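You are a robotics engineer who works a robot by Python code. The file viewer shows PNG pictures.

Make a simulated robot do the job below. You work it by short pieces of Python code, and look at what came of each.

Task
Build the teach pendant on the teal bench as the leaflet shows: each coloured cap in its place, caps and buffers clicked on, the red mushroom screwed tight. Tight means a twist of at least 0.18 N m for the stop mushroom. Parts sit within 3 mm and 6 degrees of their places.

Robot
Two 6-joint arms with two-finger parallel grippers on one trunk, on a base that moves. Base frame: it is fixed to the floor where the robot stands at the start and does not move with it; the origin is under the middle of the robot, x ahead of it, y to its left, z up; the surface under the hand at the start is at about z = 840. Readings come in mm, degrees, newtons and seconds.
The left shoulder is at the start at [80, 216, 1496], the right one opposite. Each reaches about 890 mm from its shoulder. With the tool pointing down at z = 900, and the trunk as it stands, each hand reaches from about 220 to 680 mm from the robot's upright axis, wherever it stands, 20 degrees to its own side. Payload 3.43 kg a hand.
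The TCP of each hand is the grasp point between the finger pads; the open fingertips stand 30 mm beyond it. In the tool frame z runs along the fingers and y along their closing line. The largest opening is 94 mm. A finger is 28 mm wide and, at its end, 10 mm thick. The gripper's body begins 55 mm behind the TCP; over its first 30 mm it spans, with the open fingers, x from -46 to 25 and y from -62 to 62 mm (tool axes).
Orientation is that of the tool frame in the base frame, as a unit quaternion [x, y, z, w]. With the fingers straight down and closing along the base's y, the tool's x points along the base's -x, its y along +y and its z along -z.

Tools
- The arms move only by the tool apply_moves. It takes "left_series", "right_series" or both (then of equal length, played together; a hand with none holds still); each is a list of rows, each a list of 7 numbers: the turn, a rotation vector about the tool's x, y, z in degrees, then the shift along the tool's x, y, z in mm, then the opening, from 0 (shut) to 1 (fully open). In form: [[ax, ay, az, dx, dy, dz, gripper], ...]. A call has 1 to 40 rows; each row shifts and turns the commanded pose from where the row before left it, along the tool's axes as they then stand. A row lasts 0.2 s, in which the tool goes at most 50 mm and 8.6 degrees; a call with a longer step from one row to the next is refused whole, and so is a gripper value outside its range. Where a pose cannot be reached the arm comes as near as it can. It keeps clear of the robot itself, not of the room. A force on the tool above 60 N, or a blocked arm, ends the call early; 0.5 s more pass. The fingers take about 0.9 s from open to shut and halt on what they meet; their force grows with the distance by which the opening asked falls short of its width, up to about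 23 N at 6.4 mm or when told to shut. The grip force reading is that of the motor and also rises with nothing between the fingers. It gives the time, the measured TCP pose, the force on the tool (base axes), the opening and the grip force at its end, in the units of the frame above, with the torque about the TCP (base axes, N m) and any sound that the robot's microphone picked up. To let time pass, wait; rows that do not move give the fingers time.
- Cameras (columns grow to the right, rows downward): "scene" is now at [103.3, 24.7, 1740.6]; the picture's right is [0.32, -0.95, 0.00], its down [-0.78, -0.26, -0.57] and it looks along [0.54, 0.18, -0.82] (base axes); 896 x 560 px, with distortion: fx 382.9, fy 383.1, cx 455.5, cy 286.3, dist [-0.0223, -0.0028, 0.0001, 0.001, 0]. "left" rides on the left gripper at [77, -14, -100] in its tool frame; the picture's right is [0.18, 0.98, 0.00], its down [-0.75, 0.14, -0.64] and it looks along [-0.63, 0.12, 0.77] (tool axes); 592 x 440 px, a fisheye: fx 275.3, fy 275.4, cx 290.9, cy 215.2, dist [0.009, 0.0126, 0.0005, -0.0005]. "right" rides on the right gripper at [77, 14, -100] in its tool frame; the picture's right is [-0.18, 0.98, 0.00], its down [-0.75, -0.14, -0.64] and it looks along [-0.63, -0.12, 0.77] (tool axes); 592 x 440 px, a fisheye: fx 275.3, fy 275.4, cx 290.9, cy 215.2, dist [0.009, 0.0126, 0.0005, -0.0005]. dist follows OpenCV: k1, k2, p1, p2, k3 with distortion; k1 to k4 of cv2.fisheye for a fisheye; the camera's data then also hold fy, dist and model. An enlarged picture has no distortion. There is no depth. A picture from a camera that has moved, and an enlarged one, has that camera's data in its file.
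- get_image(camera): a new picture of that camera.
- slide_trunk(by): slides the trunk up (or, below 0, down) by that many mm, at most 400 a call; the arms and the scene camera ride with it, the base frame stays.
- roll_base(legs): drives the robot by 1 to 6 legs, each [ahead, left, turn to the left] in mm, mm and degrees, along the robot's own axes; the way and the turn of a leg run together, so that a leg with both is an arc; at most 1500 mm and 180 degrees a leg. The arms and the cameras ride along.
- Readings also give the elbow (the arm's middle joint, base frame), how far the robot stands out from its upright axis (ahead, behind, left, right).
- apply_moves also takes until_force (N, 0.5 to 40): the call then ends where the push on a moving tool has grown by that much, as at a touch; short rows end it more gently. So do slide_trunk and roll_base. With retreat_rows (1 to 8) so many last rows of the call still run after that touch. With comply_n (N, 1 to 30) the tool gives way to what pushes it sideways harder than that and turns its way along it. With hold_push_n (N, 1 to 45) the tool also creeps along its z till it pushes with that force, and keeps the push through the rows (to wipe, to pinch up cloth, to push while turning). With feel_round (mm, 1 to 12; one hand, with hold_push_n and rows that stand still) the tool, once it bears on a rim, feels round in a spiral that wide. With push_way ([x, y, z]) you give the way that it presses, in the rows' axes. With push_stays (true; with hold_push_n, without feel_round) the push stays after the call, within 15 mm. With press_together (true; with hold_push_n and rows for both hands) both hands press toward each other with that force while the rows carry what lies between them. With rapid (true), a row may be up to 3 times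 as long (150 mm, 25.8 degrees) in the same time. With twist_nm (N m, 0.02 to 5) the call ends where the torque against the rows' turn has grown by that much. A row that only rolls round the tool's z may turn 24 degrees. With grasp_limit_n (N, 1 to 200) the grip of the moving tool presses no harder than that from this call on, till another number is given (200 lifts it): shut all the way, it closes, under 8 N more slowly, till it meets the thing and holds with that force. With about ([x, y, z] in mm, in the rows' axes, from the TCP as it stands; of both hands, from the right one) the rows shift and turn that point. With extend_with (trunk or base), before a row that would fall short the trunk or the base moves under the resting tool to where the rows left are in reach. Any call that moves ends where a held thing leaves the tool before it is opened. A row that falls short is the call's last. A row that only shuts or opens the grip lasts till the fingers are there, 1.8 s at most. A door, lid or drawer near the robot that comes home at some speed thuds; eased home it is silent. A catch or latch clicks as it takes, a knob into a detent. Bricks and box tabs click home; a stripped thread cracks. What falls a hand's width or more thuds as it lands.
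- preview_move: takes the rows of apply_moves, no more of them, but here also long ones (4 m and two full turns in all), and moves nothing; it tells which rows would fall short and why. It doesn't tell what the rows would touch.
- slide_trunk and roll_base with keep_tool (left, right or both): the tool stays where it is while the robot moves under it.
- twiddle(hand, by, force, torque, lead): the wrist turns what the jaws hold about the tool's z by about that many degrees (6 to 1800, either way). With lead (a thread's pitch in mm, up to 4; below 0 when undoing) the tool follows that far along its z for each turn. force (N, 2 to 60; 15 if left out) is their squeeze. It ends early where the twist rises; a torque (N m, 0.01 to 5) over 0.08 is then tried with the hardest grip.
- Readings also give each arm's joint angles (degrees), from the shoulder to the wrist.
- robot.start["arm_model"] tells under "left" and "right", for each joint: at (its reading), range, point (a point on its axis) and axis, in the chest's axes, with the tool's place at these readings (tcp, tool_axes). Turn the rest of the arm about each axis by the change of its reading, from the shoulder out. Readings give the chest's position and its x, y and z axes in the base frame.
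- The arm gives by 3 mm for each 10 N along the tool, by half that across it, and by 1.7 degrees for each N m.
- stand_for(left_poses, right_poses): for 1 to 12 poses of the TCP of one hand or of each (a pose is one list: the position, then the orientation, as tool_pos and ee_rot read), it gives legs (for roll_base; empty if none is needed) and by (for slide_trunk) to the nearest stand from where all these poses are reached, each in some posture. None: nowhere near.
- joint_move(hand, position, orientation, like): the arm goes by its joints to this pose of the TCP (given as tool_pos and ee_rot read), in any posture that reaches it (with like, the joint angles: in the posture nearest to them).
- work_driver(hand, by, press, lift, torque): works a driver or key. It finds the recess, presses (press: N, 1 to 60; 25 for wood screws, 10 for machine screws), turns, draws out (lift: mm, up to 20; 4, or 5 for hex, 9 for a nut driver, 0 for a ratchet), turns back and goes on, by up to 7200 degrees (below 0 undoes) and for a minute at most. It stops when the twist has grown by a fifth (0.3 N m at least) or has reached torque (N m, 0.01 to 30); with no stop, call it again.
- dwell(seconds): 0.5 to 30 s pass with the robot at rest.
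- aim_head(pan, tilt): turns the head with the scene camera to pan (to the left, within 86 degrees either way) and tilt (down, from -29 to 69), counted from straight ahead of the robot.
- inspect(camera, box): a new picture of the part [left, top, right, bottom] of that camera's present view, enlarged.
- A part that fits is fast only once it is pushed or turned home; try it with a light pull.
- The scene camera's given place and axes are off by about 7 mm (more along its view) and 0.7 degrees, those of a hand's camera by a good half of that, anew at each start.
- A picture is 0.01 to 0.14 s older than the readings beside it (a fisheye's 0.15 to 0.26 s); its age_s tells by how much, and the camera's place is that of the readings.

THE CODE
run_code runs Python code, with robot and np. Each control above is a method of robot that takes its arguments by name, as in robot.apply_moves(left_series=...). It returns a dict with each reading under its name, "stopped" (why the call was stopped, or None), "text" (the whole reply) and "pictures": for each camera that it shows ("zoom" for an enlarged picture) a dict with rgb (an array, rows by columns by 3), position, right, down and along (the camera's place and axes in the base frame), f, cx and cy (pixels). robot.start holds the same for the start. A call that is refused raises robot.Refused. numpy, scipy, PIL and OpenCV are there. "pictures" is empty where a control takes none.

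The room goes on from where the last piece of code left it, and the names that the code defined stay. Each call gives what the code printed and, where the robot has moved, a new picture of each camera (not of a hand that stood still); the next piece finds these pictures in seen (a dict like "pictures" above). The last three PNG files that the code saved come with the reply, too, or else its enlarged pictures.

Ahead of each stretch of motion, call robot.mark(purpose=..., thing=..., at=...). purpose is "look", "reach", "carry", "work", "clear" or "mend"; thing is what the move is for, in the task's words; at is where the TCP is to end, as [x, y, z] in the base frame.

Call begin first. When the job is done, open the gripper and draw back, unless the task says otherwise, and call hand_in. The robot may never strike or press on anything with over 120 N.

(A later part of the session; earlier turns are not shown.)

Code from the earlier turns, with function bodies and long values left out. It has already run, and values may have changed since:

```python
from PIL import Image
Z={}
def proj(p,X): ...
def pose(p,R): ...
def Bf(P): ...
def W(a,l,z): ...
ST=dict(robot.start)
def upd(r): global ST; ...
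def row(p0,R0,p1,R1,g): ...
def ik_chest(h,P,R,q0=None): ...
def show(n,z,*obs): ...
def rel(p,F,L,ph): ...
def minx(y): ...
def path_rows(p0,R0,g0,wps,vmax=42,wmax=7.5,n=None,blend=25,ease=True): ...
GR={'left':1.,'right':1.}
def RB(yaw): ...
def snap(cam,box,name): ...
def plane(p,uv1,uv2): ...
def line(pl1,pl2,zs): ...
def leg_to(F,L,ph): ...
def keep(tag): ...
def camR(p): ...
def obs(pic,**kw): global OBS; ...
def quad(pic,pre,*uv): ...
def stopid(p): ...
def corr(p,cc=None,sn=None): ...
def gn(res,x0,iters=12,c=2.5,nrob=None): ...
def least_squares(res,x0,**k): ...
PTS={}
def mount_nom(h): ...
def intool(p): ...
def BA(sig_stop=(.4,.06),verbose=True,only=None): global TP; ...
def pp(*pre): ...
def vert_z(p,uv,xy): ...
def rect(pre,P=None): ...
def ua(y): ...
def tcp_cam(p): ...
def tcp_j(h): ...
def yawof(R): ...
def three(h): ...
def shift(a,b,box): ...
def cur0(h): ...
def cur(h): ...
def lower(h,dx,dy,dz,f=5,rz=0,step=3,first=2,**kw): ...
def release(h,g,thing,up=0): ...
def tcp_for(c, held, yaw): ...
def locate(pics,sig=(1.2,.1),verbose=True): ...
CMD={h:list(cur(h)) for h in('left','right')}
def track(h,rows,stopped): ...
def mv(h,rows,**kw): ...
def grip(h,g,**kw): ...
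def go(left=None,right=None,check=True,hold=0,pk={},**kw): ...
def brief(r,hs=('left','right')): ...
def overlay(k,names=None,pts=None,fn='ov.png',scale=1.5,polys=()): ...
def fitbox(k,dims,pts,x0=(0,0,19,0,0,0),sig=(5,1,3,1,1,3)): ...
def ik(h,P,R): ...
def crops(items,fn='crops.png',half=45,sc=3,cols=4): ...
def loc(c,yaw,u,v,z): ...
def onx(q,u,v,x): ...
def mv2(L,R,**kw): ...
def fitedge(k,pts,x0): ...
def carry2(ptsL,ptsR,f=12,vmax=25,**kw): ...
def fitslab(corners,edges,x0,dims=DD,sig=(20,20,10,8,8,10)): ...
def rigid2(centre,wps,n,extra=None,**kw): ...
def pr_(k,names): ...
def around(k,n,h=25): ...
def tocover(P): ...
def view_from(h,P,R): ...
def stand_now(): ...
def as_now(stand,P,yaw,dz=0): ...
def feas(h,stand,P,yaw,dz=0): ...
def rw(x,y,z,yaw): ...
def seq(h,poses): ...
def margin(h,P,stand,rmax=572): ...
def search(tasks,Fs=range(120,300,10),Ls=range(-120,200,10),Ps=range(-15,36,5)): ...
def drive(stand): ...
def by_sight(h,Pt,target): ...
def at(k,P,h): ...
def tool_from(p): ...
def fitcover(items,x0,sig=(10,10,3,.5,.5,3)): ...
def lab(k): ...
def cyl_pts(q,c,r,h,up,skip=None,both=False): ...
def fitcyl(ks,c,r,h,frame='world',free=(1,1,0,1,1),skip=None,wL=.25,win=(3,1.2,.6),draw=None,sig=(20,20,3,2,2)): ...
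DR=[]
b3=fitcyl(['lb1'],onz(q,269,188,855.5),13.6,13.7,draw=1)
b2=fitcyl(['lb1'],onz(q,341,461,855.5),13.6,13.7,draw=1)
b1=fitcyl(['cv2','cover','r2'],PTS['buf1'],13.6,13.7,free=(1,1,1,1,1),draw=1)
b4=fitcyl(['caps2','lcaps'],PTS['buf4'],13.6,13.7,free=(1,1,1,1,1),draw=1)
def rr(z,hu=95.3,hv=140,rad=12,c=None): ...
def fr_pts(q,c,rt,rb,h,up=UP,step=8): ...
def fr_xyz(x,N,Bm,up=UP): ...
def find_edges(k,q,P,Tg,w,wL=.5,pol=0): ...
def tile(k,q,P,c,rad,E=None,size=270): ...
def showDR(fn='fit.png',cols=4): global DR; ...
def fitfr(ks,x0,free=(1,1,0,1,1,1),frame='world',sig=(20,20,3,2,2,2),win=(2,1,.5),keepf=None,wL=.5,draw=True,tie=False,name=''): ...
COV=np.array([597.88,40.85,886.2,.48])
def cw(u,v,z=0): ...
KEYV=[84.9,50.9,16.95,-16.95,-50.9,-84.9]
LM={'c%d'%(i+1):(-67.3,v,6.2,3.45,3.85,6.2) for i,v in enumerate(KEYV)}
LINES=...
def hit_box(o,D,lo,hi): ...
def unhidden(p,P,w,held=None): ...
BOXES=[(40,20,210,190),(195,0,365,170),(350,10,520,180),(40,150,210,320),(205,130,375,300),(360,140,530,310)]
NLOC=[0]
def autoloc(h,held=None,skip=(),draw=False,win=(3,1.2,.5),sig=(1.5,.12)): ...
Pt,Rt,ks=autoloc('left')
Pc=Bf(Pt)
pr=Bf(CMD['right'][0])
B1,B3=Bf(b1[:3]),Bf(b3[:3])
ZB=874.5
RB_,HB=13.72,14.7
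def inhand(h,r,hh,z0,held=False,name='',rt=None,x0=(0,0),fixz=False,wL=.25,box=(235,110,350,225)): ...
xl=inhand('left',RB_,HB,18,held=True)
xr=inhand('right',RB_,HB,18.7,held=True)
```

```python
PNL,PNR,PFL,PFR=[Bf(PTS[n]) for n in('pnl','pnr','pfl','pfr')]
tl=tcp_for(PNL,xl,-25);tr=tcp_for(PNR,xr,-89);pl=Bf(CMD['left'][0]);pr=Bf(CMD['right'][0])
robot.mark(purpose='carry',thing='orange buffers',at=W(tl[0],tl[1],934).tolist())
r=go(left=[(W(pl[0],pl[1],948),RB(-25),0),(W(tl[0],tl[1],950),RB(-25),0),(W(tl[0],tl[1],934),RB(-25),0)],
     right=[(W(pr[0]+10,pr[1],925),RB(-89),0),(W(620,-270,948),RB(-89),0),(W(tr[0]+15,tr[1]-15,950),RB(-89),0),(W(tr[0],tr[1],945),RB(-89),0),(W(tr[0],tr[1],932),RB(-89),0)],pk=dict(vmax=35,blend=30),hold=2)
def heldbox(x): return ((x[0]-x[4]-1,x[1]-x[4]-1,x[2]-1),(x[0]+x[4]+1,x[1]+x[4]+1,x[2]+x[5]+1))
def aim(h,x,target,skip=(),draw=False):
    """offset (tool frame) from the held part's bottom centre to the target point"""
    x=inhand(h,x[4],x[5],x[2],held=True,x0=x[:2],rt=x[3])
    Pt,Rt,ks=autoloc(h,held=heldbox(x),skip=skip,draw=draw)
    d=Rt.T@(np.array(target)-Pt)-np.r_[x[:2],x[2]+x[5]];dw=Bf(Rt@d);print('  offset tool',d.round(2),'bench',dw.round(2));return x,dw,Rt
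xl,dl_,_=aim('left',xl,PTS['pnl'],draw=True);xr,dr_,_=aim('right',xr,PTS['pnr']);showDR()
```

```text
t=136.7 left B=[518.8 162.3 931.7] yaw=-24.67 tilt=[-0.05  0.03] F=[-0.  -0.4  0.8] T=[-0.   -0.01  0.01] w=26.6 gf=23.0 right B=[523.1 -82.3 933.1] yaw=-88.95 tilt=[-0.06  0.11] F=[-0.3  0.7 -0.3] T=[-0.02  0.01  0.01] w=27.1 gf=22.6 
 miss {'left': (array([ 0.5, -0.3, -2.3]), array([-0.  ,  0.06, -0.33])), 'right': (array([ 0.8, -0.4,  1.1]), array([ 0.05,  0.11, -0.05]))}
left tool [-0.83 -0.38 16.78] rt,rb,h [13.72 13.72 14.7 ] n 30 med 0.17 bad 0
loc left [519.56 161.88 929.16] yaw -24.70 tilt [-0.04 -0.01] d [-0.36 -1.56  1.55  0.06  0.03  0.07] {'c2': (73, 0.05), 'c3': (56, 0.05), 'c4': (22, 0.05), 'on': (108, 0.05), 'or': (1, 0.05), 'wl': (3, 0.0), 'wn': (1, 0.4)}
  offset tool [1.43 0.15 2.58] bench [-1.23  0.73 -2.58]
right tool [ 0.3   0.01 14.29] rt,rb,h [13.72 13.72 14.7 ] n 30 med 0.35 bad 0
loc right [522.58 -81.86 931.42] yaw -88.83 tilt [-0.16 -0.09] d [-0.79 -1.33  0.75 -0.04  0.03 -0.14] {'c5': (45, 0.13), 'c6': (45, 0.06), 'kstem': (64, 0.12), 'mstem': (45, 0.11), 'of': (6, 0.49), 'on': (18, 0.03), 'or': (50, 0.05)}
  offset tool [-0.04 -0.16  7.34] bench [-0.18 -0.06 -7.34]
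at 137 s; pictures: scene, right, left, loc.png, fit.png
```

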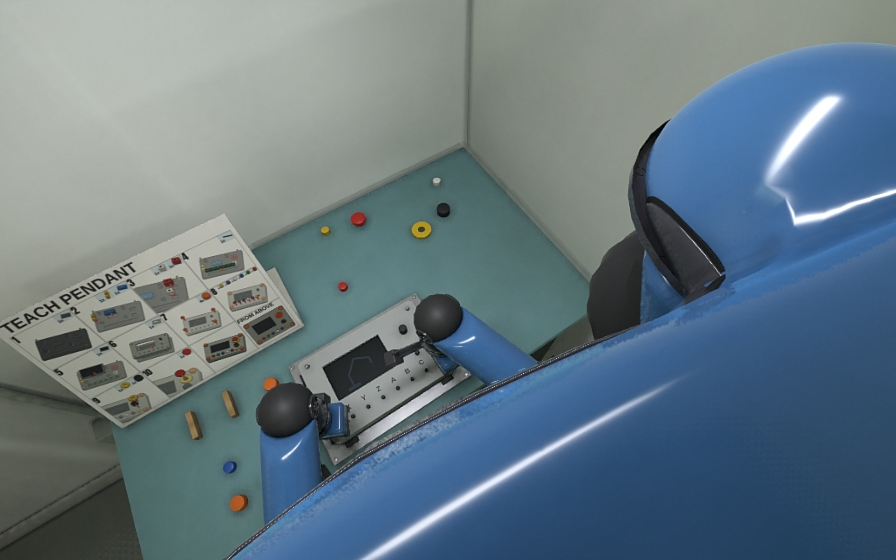

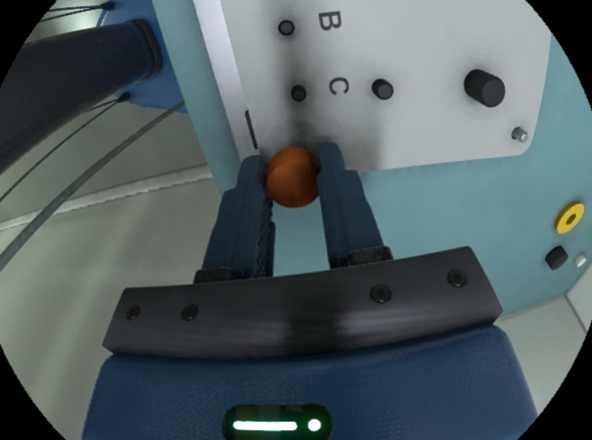

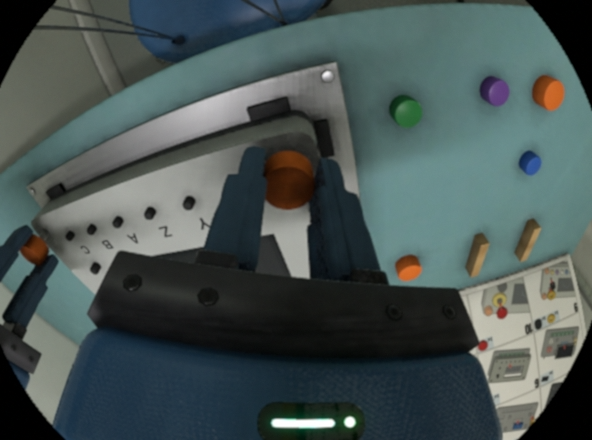

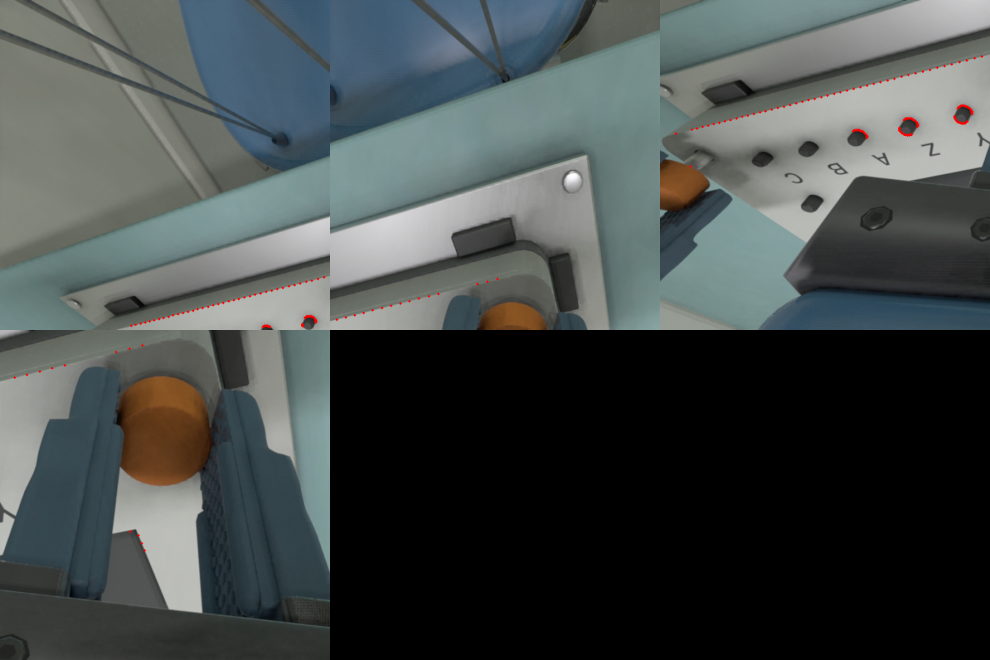

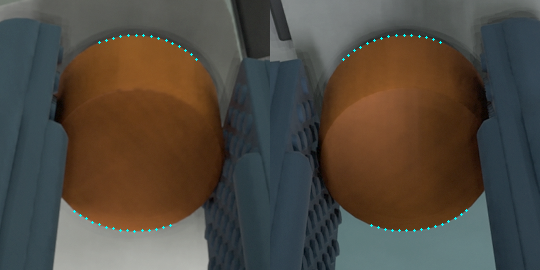

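```python
k='L%d_1'%(NLOC[0]-1);print('s4 check',proj(corr(Z[k]),PTS['s4']),np.array([572-330,181])*592/330)
def press(h,dw,travel,f,first=1.,step=2.,**kw):
    R=CMD[h][1];d=R.T@W(dw[0],dw[1],-first);n=int(np.ceil((travel-first)/step));dz=R.T@np.array([0,0,-(travel-first)/n])
    return mv(h,[[0,0,0,*d,GR[h]]]+[[0,0,0,*dz,GR[h]]]*n,until_force=f,**kw)
robot.mark(purpose='work',thing='orange buffer',at=W(tl[0],tl[1],917).tolist())
r=press('left',dl_,19,15,first=.3)
def settle(h=None,s=.5):
    r=upd(robot.dwell(seconds=s));brief(r,(h,) if h else('left','right'));return r
settle('left')
def seatgap(h,x,target,skip=()):
    x,dw,_=aim(h,x,target,skip);return x,dw
xl,d=seatgap('left',xl,W(PNL[0],PNL[1],COV[2]));showDR()
```

```text
s4 check [[437.66 326.2 ]] [434.13 324.7 ]
t=139.7 left B=[517.4 162.7 919.9] yaw=-24.72 tilt=[0.01 0.  ] F=[-0.4 -0.7  0.6] T=[ 0.01 -0.01 -0.06] w=26.6 gf=23.1 heard: snap | stopped in row 11 (left hand): the force on the tool changed by as much as was asked; the commanded pose now lies on the row's line, as far along as the tool got
t=140.2 left B=[517.6 162.9 920. ] yaw=-24.67 tilt=[-0.04  0.02] F=[-0.5 -0.1  1.3] T=[-0.01 -0.02 -0.01] w=26.6 gf=22.6 
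left tool [-0.96 -0.28 16.86] rt,rb,h [13.72 13.72 14.7 ] n 30 med 0.15 bad 0
loc left [518.17 162.69 917.44] yaw -24.76 tilt [-0.05 -0.  ] d [-0.31 -1.69  1.58  0.05 -0.02  0.06] {'c2': (45, 0.05), 'c3': (23, 0.06), 'on': (88, 0.05), 'or': (2, 0.07)}
  offset tool [-0.06 -0.11  0.18] bench [ 0.01 -0.12 -0.18]
at 140 s; pictures: scene, left, fit.png
```

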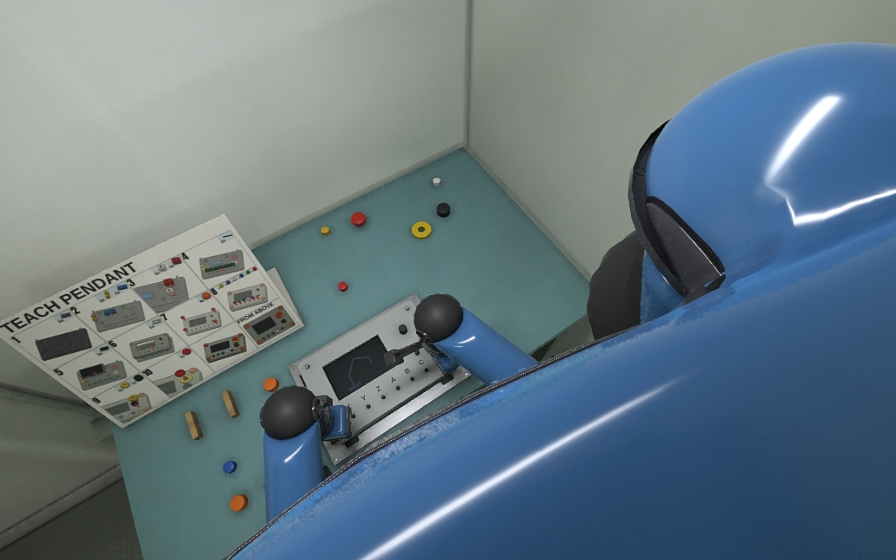

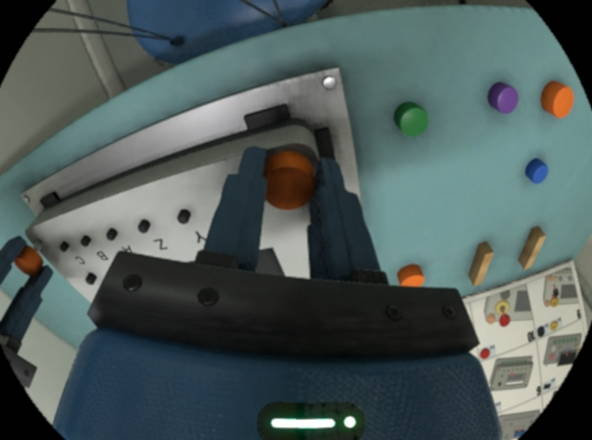

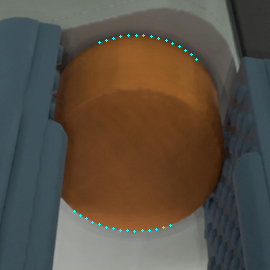

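```python
def tug(h,thing,d=1.3):
    robot.mark(purpose='work',thing=thing,at=(cur(h)[0]+[0,0,d]).tolist());g=GR[h]
    r=mv(h,[[0,0,0,0,0,-d,g]]+[[0,0,0,0,0,0,g]]*4);return r
r=tug('left','orange buffer')
robot.mark(purpose='work',thing='orange buffer',at=W(tr[0],tr[1],915).tolist())
r=press('right',dr_,23,15,first=2)
settle('right')
xr,d=seatgap('right',xr,W(PNR[0],PNR[1],COV[2]));showDR()
```

```text
t=141.3 left B=[517.6 162.7 920. ] yaw=-24.74 tilt=[-0.09 -0.07] F=[-0.3 -0.5 -2.7] T=[-0.01 -0.01 -0.02] w=26.6 gf=23.2 
t=144.2 right B=[523.  -82.  917.2] yaw=-88.86 tilt=[-0.05  0.11] F=[-0.3 -0.8  1.6] T=[0.03 0.05 0.06] w=27.1 gf=22.8 heard: snap | stopped in row 12 (right hand): the force on the tool changed by as much as was asked; the commanded pose now lies on the row's line, as far along as the tool got
t=144.7 right B=[523.3 -82.  917.3] yaw=-88.87 tilt=[-0.05  0.1 ] F=[-0.3  0.   0.4] T=[ 0.03 -0.    0.04] w=27.1 gf=23.4 
right tool [ 0.24 -0.02 14.34] rt,rb,h [13.72 13.72 14.7 ] n 30 med 0.25 bad 0
loc right [522.01 -81.3  915.98] yaw -88.81 tilt [-0.06  0.02] d [-1.56 -1.86 -0.25 -0.07 -0.09  0.03] {'c5': (45, 0.17), 'c6': (43, 0.07), 'kstem': (51, 0.1), 'mstem': (37, 0.08), 'of': (2, 0.28), 'on': (21, 0.02), 'or': (50, 0.05)}
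  offset tool [-0.62  0.36  1.23] bench [ 0.37 -0.61 -1.23]
at 145 s; pictures: scene, right, fit.png
```

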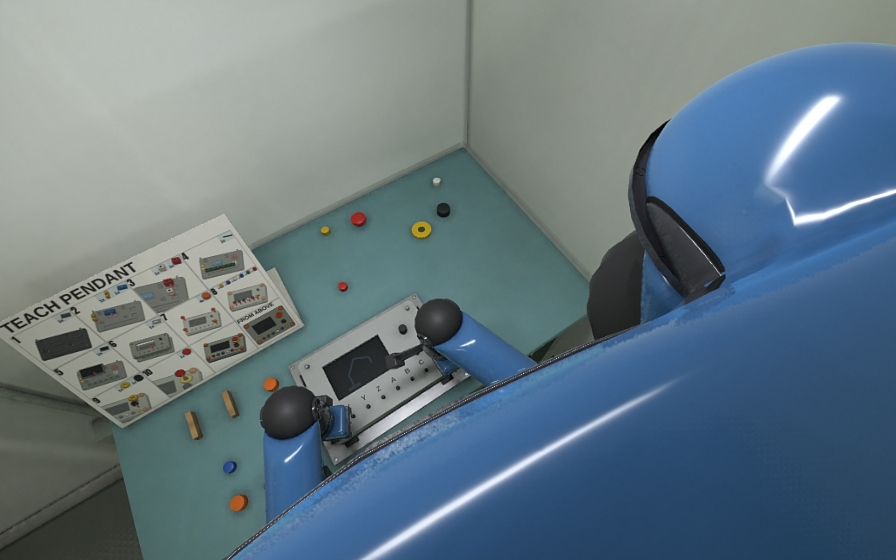

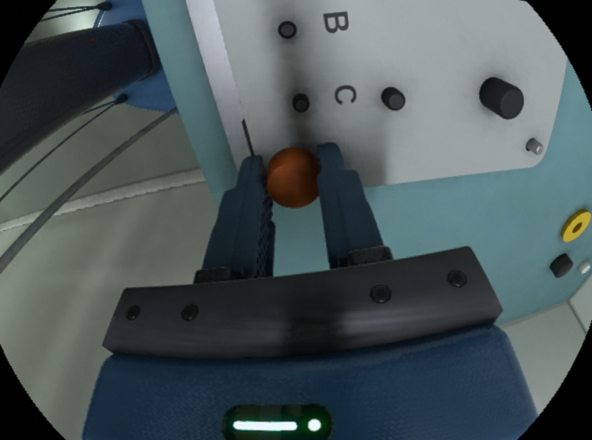

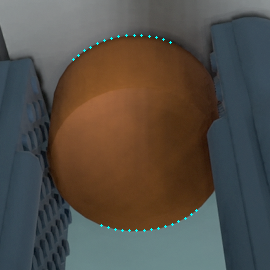

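```python
r=tug('right','orange buffer')
if r['right_contact_force'][2]<-1.5:
    robot.mark(purpose='clear',thing='orange buffers',at=ST['left_tool_pos'])
    r=mv2([[0,0,0,0,0,0,.42]],[[0,0,0,0,0,0,.42]])
    LM['bnl']=(-77.0-.5,121.9,14.7,13.72,13.72,14.7)
    def addlm(n,P,rt,rb,h):
        d=np.array(P[:2])-COV[:2];LM[n]=(float(d@ua(COV[3])[:2]),float(d@ua(COV[3]+90)[:2]),h,rt,rb,h)
    addlm('bnl',PNL,13.72,13.72,14.7);addlm('bnr',PNR,13.72,13.72,14.7)
    B2,B4=Bf(b2[:3]),Bf(b4[:3]);ZB=876.5;pl=Bf(CMD['left'][0]);pr=Bf(CMD['right'][0])
    robot.mark(purpose='reach',thing='orange buffers',at=W(B2[0],B2[1],ZB).tolist())
    r=go(left=[(W(pl[0],pl[1],950),RB(-25),.42),(W(B4[0]+15,B4[1]-40,945),RB(-25),.5),(W(B4[0],B4[1],915),RB(-25),.5),(W(B4[0],B4[1],ZB),RB(-25),.5)],
         right=[(W(pr[0],pr[1],952),RB(-89),.42),(W(B2[0]-10,B2[1]-20,950),RB(-89),.5),(W(B2[0],B2[1],915),RB(-89),.5),(W(B2[0],B2[1],ZB),RB(-89),.5)],pk=dict(vmax=38,blend=25),hold=2)
    if r: xl=inhand('left',RB_,HB,20);xr=inhand('right',13.83,HB,20);showDR()
```

```text
t=145.8 right B=[523.3 -82.  917.3] yaw=-88.87 tilt=[-0.05  0.1 ] F=[-0.3 -0.1 -2.8] T=[0.05 0.02 0.06] w=27.1 gf=22.9 
t=146.6 left B=[517.6 162.7 919.6] yaw=-24.69 tilt=[-0.09 -0.07] F=[0.1 0.1 0.8] T=[-0.02  0.02  0.03] w=39.6 gf=0.1 right B=[522.2 -82.1 918.2] yaw=-88.95 tilt=[-0.01  0.13] F=[-0.3 -0.8  0.4] T=[ 0.02 -0.02  0.02] w=39.1 gf=0.1 
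t=150.1 left B=[514.  387.8 875.5] yaw=-24.72 tilt=[-0.12  0.04] F=[ 0.7 -0.5  0.3] T=[0. 0. 0.] w=46.2 gf=0.1 right B=[697.  252.4 876.2] yaw=-88.96 tilt=[-0.   -0.08] F=[-0.1 -0.3  0.6] T=[-0.   -0.01  0.01] w=47.0 gf=0.0 
 miss {'left': (array([ 0.7, -0.5, -1. ]), array([ 0.01,  0.12, -0.28])), 'right': (array([ 0.9, -1.1, -0.3]), array([ 0.  , -0.08, -0.04]))}
left tool [ 1.14  0.06 18.03] rt,rb,h [13.72 13.72 14.7 ] n 72 med 0.41 bad 0
right tool [ 0.3   0.32 20.69] rt,rb,h [13.83 13.83 14.7 ] n 72 med 0.46 bad 1
at 150 s; pictures: scene, right, left, fit.png
```

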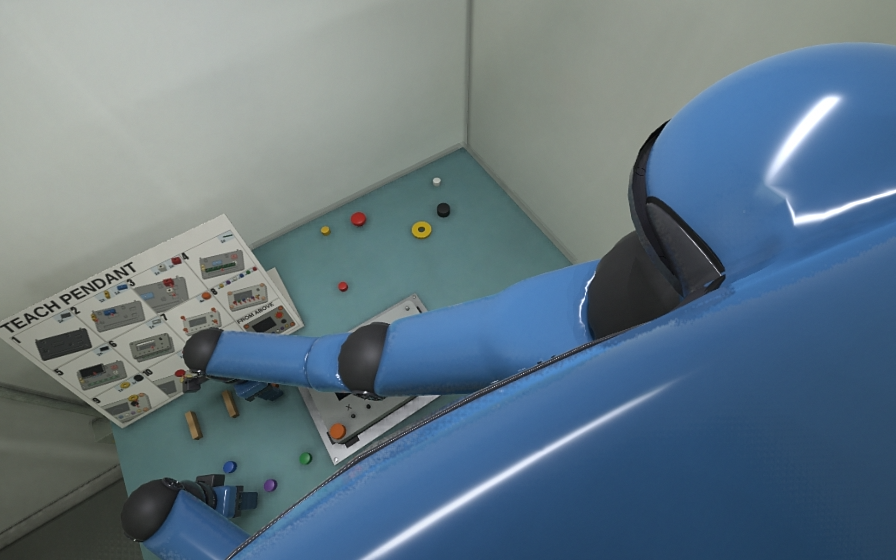

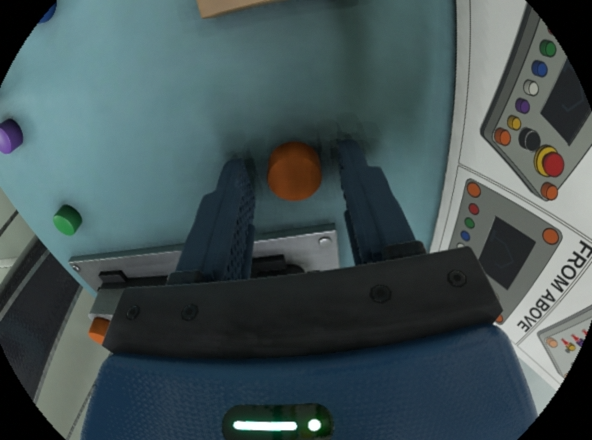

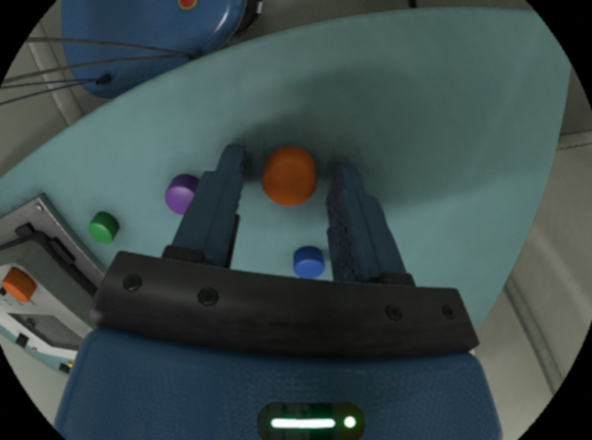

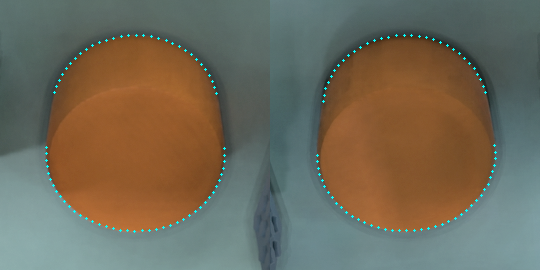

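```python
robot.mark(purpose='reach',thing='orange buffers',at=ST['left_tool_pos'])
r=mv2([[0,0,0,0,0,0,0]],[[0,0,0,0,0,0,0]])
xl=inhand('left',RB_,HB,xl[2],held=True,x0=(xl[0],0));xr=inhand('right',13.83,HB,xr[2],held=True,x0=(xr[0],0));DR.clear()
tl=tcp_for(PFL,xl,-25);tr=tcp_for(PFR,xr,-89);pl=Bf(CMD['left'][0]);pr=Bf(CMD['right'][0])
zl=895.1+7+xl[2]+HB;zr=895.1+7+xr[2]+HB
robot.mark(purpose='carry',thing='orange buffers',at=W(tl[0],tl[1],zl).tolist())
r=go(left=[(W(pl[0],pl[1],950),RB(-25),0),(W(tl[0],tl[1],953),RB(-25),0),(W(tl[0],tl[1],zl),RB(-25),0)],
     right=[(W(pr[0],pr[1],956),RB(-89),0),(W(tr[0],tr[1],956),RB(-89),0),(W(tr[0],tr[1],zr),RB(-89),0)],pk=dict(vmax=35,blend=20),hold=2)
if r: xl,dl_,_=aim('left',xl,PTS['pfl'],draw=True);xr,dr_,_=aim('right',xr,PTS['pfr']);DR.clear()
```

```text
t=151.3 left B=[513.7 388.1 875.6] yaw=-24.78 tilt=[-0.18 -0.03] F=[ 0.3 -0.1  1.8] T=[ 0.01  0.04 -0.02] w=26.8 gf=23.3 right B=[697.3 252.5 876. ] yaw=-88.96 tilt=[-0.04 -0.04] F=[-0.7 -0.1  0.1] T=[-0.01 -0.02 -0.02] w=26.9 gf=23.1 
left tool [ 1.09 -0.33 17.38] rt,rb,h [13.72 13.72 14.7 ] n 30 med 0.22 bad 0
right tool [ 0.93 -0.05 19.15] rt,rb,h [13.83 13.83 14.7 ] n 30 med 0.27 bad 0
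t=155.4 left B=[673.4 163.4 935.2] yaw=-25.20 tilt=[ 0.05 -0.01] F=[-0.7 -0.2 -0.7] T=[-0.03  0.    0.  ] w=26.8 gf=23.1 right B=[675.9 -79.5 936.6] yaw=-88.97 tilt=[-0.01 -0.1 ] F=[-0.1 -0.5  0.1] T=[-0.02 -0.02  0.  ] w=26.8 gf=22.7 
 miss {'left': (array([-1. , -0.1,  1. ]), array([-0.01, -0.05,  0.2 ])), 'right': (array([-0.2,  1.4,  0.6]), array([ 0.01, -0.1 , -0.03]))}
left tool [ 1.07 -0.34 17.4 ] rt,rb,h [13.72 13.72 14.7 ] n 30 med 0.3 bad 0
loc left [673.86 163.13 933.18] yaw -25.26 tilt [0.08 0.24] d [-0.27 -1.62  0.79  0.07  0.08  0.23] {'mstem': (64, 0.05), 'of': (14, 0.21), 'ol': (23, 0.05), 'or': (3, 0.27), 'wf': (68, 0.05), 'wl': (28, 0.05), 'wn': (32, 0.05), 'wr': (32, 0.05)}
  offset tool [-0.3   0.5   5.98] bench [ 0.49  0.34 -5.97]
right tool [ 1.02 -0.01 20.53] rt,rb,h [13.83 13.83 14.7 ] n 30 med 0.18 bad 0
loc right [676.08 -79.89 935.47] yaw -88.88 tilt [-0.06 -0.04] d [ 0.95 -0.48  2.1   0.11 -0.07  0.06] {'bnr': (63, 0.11), 'c4': (44, 0.12), 'c5': (45, 0.06), 'c6': (90, 0.06), 'kstem': (90, 0.1), 'mstem': (91, 0.06), 'of': (19, 0.09), 'on': (29, 0.1), 'or': (36, 0.05), 'wf': (1, 0.42), 'wn': (10, 0.1), 'wr': (23, 0.16)}
  offset tool [-1.03 -0.02  5.16] bench [-0.01 -1.04 -5.16]
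at 155 s; pictures: scene, right, left, loc.png
```

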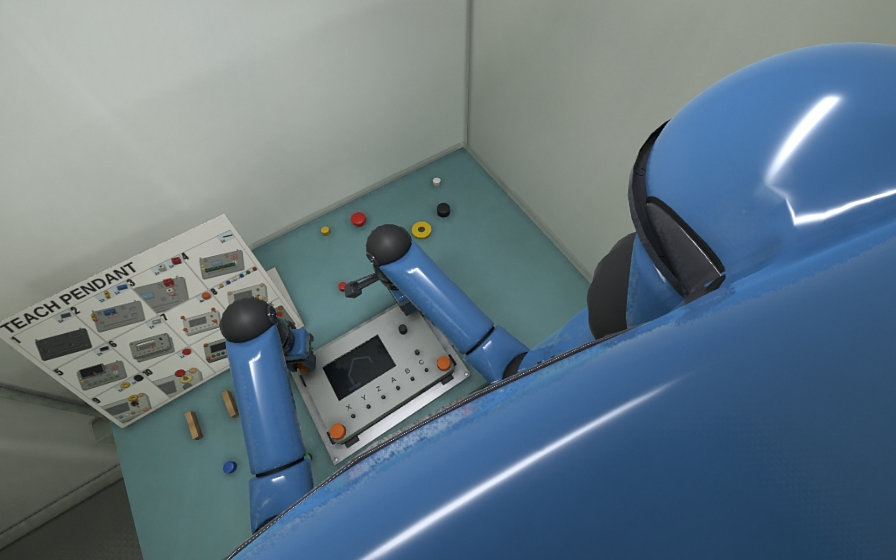

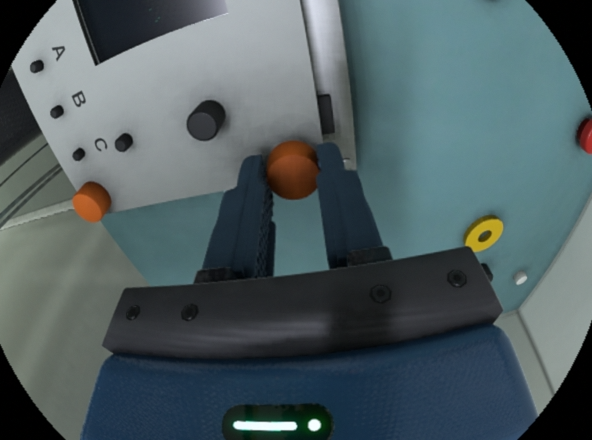

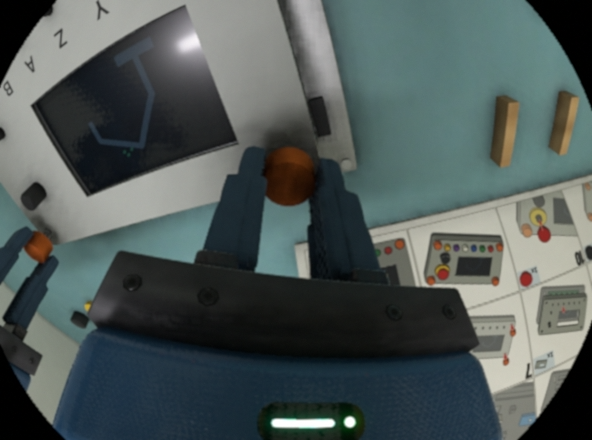

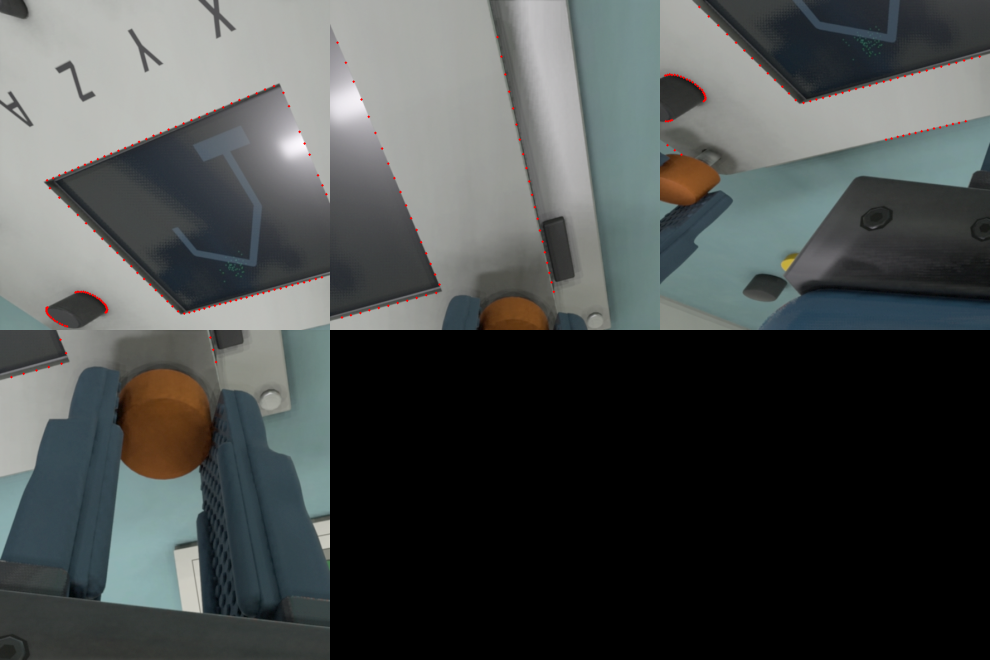

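```python
import inspect as _i
print(dl_,dr_,xl,xr,tl,tr)
print(cur('left'),cur('right'),GR)
```

```text
[ 0.49  0.34 -5.97] [-0.01 -1.04 -5.16] [ 1.07 -0.34 17.4  13.72 13.72 14.7 ] [ 1.02 -0.01 20.53 13.83 13.83 14.7 ] [674.42 163.59 895.11] [676.08 -80.86 895.08]
(array([572.84, 389.93, 935.21]), array([[-1.  ,  0.08,  0.  ],
       [ 0.08,  1.  ,  0.  ],
       [-0.  ,  0.  , -1.  ]])) (array([660.65, 163.44, 936.56]), array([[-0.37,  0.93,  0.  ],
       [ 0.93,  0.37, -0.  ],
       [-0.  , -0.  , -1.  ]])) {'left': 0.0, 'right': 0.0}
at 155 s; pictures: none, as the robot has not moved
```

```python
robot.mark(purpose='work',thing='orange buffer',at=(cur('left')[0]+[0,0,-15.4]).tolist())
r=press('left',dl_,22.4,15,first=2)
r=tug('left','orange buffer')
```

```text
t=158.4 left B=[674.  163.3 920.7] yaw=-25.21 tilt=[0.02 0.01] F=[-0.4 -0.1  0.5] T=[0.03 0.06 0.02] w=26.8 gf=22.9 heard: snap | stopped in row 12 (left hand): the force on the tool changed by as much as was asked; the commanded pose now lies on the row's line, as far along as the tool got
t=159.4 left B=[673.8 163.5 920.5] yaw=-25.10 tilt=[-0.05  0.03] F=[-1.2 -0.4 -3.2] T=[0.   0.   0.05] w=26.8 gf=22.8
at 159 s; pictures: scene, left
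```

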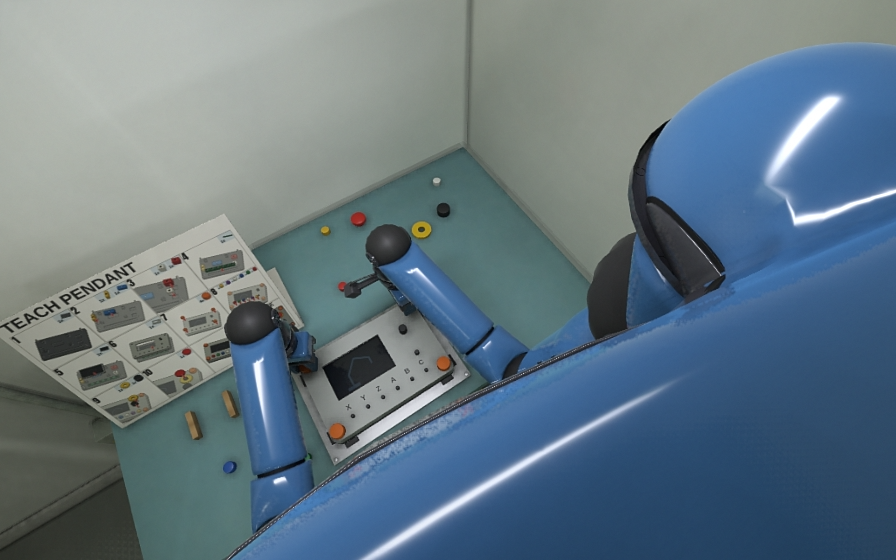

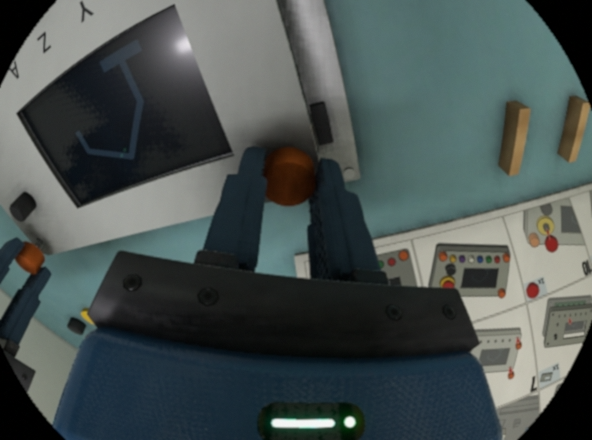

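```python
robot.mark(purpose='work',thing='orange buffer',at=(cur('right')[0]+[0,0,-14.6]).tolist())
r=press('right',dr_,21.6,15,first=2)
r=tug('right','orange buffer')
```

```text
t=162.2 right B=[676.7 -80.6 921.9] yaw=-88.88 tilt=[ 0.01 -0.04] F=[ 0.8 -0.1  0.2] T=[-0.03 -0.07  0.02] w=26.9 gf=23.0 heard: snap | stopped in row 11 (right hand): the force on the tool changed by as much as was asked; the commanded pose now lies on the row's line, as far along as the tool got
t=163.3 right B=[676.  -80.7 922.3] yaw=-88.90 tilt=[ 0.09 -0.11] F=[ 1.9 -1.2 -5.3] T=[-0.01 -0.07  0.  ] w=26.9 gf=23.4
at 163 s; pictures: scene, right
```

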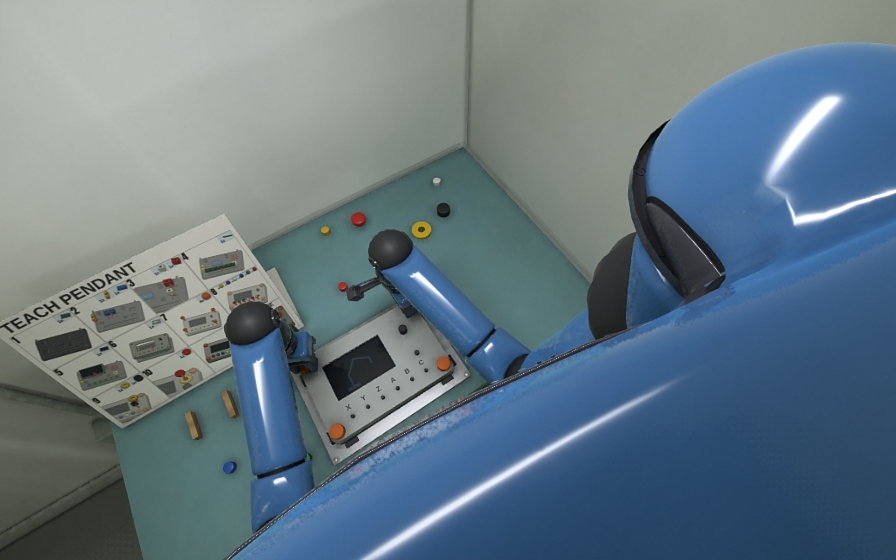

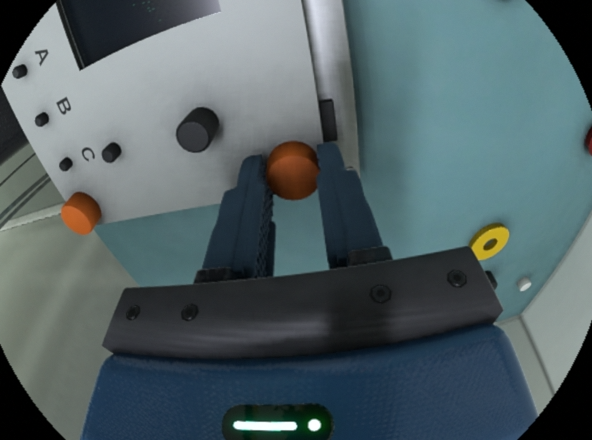

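```python
print(LM);print(LINES);print(BOXES)
print({k:Bf(PTS[k]).round(1) for k in ['rcap','gcap','bcap','pcap','wcap','ycap','ring','knob','mush']})
```

```text
{'c1': (-67.3, 84.9, 6.2, 3.45, 3.85, 6.2), 'c2': (-67.3, 50.9, 6.2, 3.45, 3.85, 6.2), 'c3': (-67.3, 16.95, 6.2, 3.45, 3.85, 6.2), 'c4': (-67.3, -16.95, 6.2, 3.45, 3.85, 6.2), 'c5': (-67.3, -50.9, 6.2, 3.45, 3.85, 6.2), 'c6': (-67.3, -84.9, 6.2, 3.45, 3.85, 6.2), 'kstem': (-24, -87.9, 7.9, 4.5, 4.9, 7.9), 'mstem': (35.8, -87.9, 16.6, 8.6, 8.9, 16.6), 'bnl': (-77.96341967100064, 121.72574440923127, 14.7, 13.72, 13.72, 14.7), 'bnr': (-76.57540282375632, -121.87412438934196, 14.7, 13.72, 13.72, 14.7)}
{'wn': ((-23.85, -34), (-23.85, 94)), 'wf': ((59.8, -34), (59.8, 94)), 'wl': ((-21, 96.6), (57, 96.6)), 'wr': ((-21, -36.6), (57, -36.6)), 'on': ((-95.2, -120), (-95.2, 120)), 'of': ((95.2, -120), (95.2, 120)), 'ol': ((-76, 139.9), (76, 139.9)), 'or': ((-76, -139.9), (76, -139.9))}
[(40, 20, 210, 190), (195, 0, 365, 170), (350, 10, 520, 180), (40, 150, 210, 320), (205, 130, 375, 300), (360, 140, 530, 310)]
{'rcap': array([831.8,  19.3, 852.7]), 'gcap': array([518.6, 248.6, 852.7]), 'bcap': array([584.5, 384.5, 852.7]), 'pcap': array([510.3, 326.7, 852.7]), 'wcap': array([ 993.7, -349.1,  852.7]), 'ycap': array([1010.4,  -12.7,  852.7]), 'ring': array([ 873.2, -228.6,  848.6]), 'knob': array([ 894.1, -309.5,  861. ]), 'mush': array([ 986.7, -101.7,  865.3])}
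at 163 s; pictures: none, as the robot has not moved
```

```python
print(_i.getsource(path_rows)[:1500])
sb=stand_now();print(sb)
CT={f'c{i+1}':cw(-67.3,KEYV[i],0) for i in range(6)}
for h,n,P in [('left','gcap',(518.3,248.8)),('left','bcap',(584.4,384.7)),('left','pcap',(510.1,326.9)),('right','rcap',(831.5,19.7)),('left','rcap',(831.5,19.7))]+[(h,c,tuple(Bf(CT[c])[:2])) for c in CT for h in('left','right')]:
    print(h,n,np.round(P,1),'margin %.0f'%margin(h,P,sb))
print(ST['left_joint angles'],ST['right_joint angles'])
print(robot.start['arm_model']['left'])
```

```text
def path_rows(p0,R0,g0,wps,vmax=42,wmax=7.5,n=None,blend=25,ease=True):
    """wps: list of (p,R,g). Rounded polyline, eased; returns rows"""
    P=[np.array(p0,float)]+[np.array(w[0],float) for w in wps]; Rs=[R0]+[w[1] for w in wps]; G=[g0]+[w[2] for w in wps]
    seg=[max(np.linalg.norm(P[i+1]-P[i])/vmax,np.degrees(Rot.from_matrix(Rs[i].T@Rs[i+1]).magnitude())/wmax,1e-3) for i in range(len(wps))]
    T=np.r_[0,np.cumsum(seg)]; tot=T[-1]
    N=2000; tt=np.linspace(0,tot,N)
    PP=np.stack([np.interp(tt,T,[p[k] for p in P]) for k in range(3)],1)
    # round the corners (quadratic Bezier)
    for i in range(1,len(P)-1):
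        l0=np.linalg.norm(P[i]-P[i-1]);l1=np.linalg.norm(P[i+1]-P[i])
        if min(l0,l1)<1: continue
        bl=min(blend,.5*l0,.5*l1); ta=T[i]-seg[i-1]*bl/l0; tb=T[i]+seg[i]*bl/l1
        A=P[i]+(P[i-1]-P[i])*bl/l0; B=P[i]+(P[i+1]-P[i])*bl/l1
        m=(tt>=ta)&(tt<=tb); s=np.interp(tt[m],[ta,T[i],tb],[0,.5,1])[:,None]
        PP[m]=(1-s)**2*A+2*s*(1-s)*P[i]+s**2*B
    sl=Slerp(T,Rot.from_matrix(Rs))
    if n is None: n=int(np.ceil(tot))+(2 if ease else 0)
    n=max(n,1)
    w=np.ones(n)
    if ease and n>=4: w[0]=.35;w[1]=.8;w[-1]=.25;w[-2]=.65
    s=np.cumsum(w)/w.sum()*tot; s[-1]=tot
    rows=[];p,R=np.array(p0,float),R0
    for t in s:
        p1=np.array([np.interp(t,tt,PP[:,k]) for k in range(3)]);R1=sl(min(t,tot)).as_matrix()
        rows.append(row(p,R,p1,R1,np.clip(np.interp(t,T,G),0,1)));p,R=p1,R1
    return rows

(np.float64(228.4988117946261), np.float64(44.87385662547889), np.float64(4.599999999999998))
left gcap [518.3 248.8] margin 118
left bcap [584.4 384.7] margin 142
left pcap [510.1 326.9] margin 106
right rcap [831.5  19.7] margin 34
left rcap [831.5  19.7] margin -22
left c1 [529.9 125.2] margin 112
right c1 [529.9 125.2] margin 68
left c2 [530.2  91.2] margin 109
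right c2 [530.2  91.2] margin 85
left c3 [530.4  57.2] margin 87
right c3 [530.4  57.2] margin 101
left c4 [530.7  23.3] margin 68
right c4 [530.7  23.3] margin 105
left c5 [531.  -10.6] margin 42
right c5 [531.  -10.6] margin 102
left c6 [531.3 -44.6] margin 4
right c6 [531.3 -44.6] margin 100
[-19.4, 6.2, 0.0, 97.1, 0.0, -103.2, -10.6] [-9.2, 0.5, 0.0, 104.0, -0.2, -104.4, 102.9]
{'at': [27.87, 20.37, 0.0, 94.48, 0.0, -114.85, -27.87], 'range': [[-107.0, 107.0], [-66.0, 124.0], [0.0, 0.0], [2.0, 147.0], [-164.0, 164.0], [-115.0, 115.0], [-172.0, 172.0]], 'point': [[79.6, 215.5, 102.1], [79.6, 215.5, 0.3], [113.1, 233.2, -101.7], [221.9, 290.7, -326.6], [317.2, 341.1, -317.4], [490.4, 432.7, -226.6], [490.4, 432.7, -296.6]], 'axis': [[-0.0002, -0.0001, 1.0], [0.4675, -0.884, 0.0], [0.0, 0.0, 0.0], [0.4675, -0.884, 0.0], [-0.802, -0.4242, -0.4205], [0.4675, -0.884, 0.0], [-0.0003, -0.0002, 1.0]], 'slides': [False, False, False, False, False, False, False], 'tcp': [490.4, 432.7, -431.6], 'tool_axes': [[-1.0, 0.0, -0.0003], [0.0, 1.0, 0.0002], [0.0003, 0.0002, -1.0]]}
at 163 s; pictures: none, as the robot has not moved
```

```python
addlm('bfl',PFL,13.72,13.72,14.7);addlm('bfr',PFR,13.72,13.72,14.7)
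print(LM['bfl'],LM['bfr'])
pl,pr=cur('left')[0],cur('right')[0]
robot.mark(purpose='clear',thing='orange buffer',at=(pl+[0,0,30]).tolist())
r=mv2([[0,0,0,0,0,0,.42]],[[0,0,0,0,0,0,.42]])
robot.mark(purpose='reach',thing='green cap and red cap',at=W(518.4,248.7,877).tolist())
bl_,br_=Bf(pl),Bf(pr)
r=go(left=[(W(bl_[0],bl_[1],955),RB(-25),.42),(W(530,245,950),RB(-80),.42),(W(518.4,248.7,905),RB(-89),.42),(W(518.4,248.7,877),RB(-89),.42)],
     right=[(W(br_[0],br_[1],955),RB(-89),.42),(W(815,10,945),RB(-80),.42),(W(831.6,19.5,905),RB(-80),.42),(W(831.6,19.5,877),RB(-80),.42)],pk=dict(vmax=35,blend=15),hold=2)
```

```text
(76.44336470947364, 122.27224339360679, 14.7, 13.72, 13.72, 14.7) (77.11352294075897, -121.43293554772205, 14.7, 13.72, 13.72, 14.7)
t=164.9 left B=[673.4 163.5 920.3] yaw=-25.20 tilt=[ 0.05 -0.01] F=[ 0.2 -0.1  0.5] T=[ 0.05  0.02 -0.01] w=39.8 gf=0.1 right B=[676.3 -80.7 922. ] yaw=-88.89 tilt=[ 0.01 -0.04] F=[-0.4  0.4 -1.4] T=[ 0.01 -0.01  0.05] w=39.8 gf=0.1 
t=168.3 left B=[519.1 250.1 876.1] yaw=-89.05 tilt=[ 0.21 -0.06] F=[-0.3 -0.1 -0.5] T=[ 0.02 -0.01  0.04] w=39.8 gf=0.0 right B=[830.1  19.5 877.3] yaw=-79.88 tilt=[ 0.02 -0.15] F=[0.5 0.1 0.4] T=[-0.01  0.   -0.01] w=39.8 gf=0.2 
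 miss {'left': (array([ 0.7,  1.4, -0.9]), array([-0.21, -0.07,  0.05])), 'right': (array([-1.5,  0. ,  0.3]), array([ 0.01, -0.15, -0.12]))}
at 168 s; pictures: scene, right, left
```

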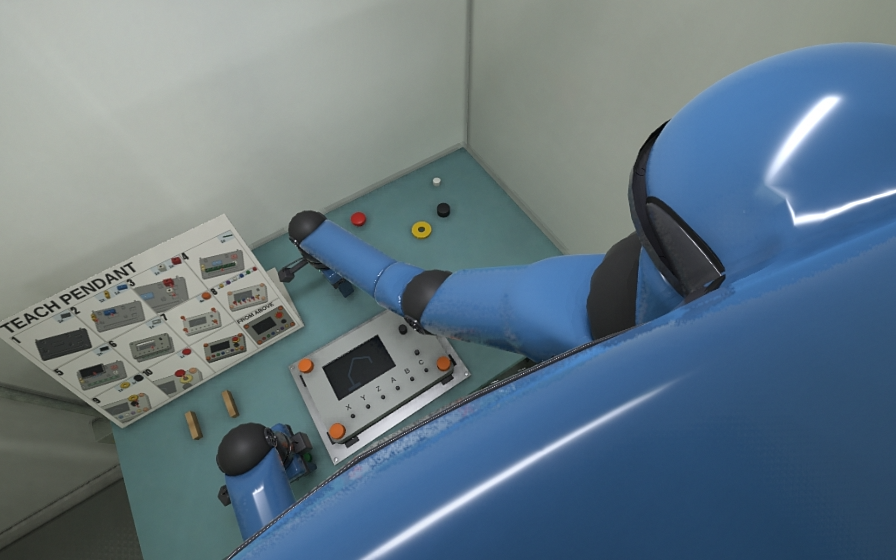

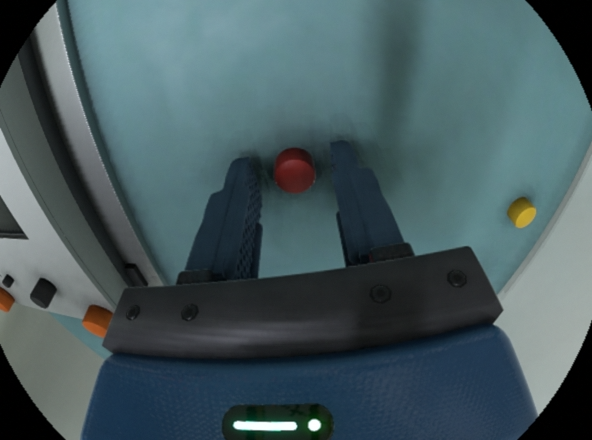

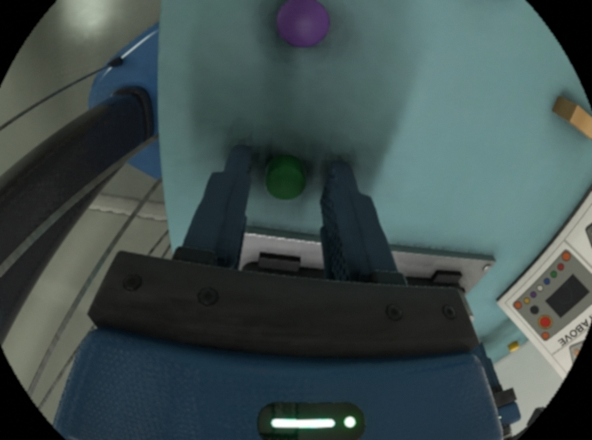

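```python
keep('cap1')
DR.clear() if 'DR' in globals() else None
for h,z0 in(('left',24),('right',25)):
    k='in_'+h;snap(h,(235,110,350,225),k);Z[k].pop('lab',None)
    x=fitfr([k],[0,0,z0,10.5,10.5,11],free=(1,1,0,1,1,1),frame='tool',win=(4,2,1,.5),wL=.25,name=h)
    x=inhand(h,10.5,11,z0)
showDR()
snap('scene',(235,290,305,355),'lf_top')
Image.fromarray(Z['lf_top']['rgb']).save('lf.png')
```

```text
left tool [-3.12 -1.27 24.  ] rt,rb,h [10.49 11.17 12.41] n 70 med 0.24 bad 0
left tool [ 1.03 -1.92 18.52] rt,rb,h [10.5 10.5 11. ] n 72 med 0.75 bad 4
right tool [-1.41  0.24 25.  ] rt,rb,h [10.38 11.03 12.38] n 72 med 0.2 bad 2
right tool [ 1.91  0.76 20.66] rt,rb,h [10.5 10.5 11. ] n 72 med 0.45 bad 4
at 168 s; pictures: fit.png, lf.png
```

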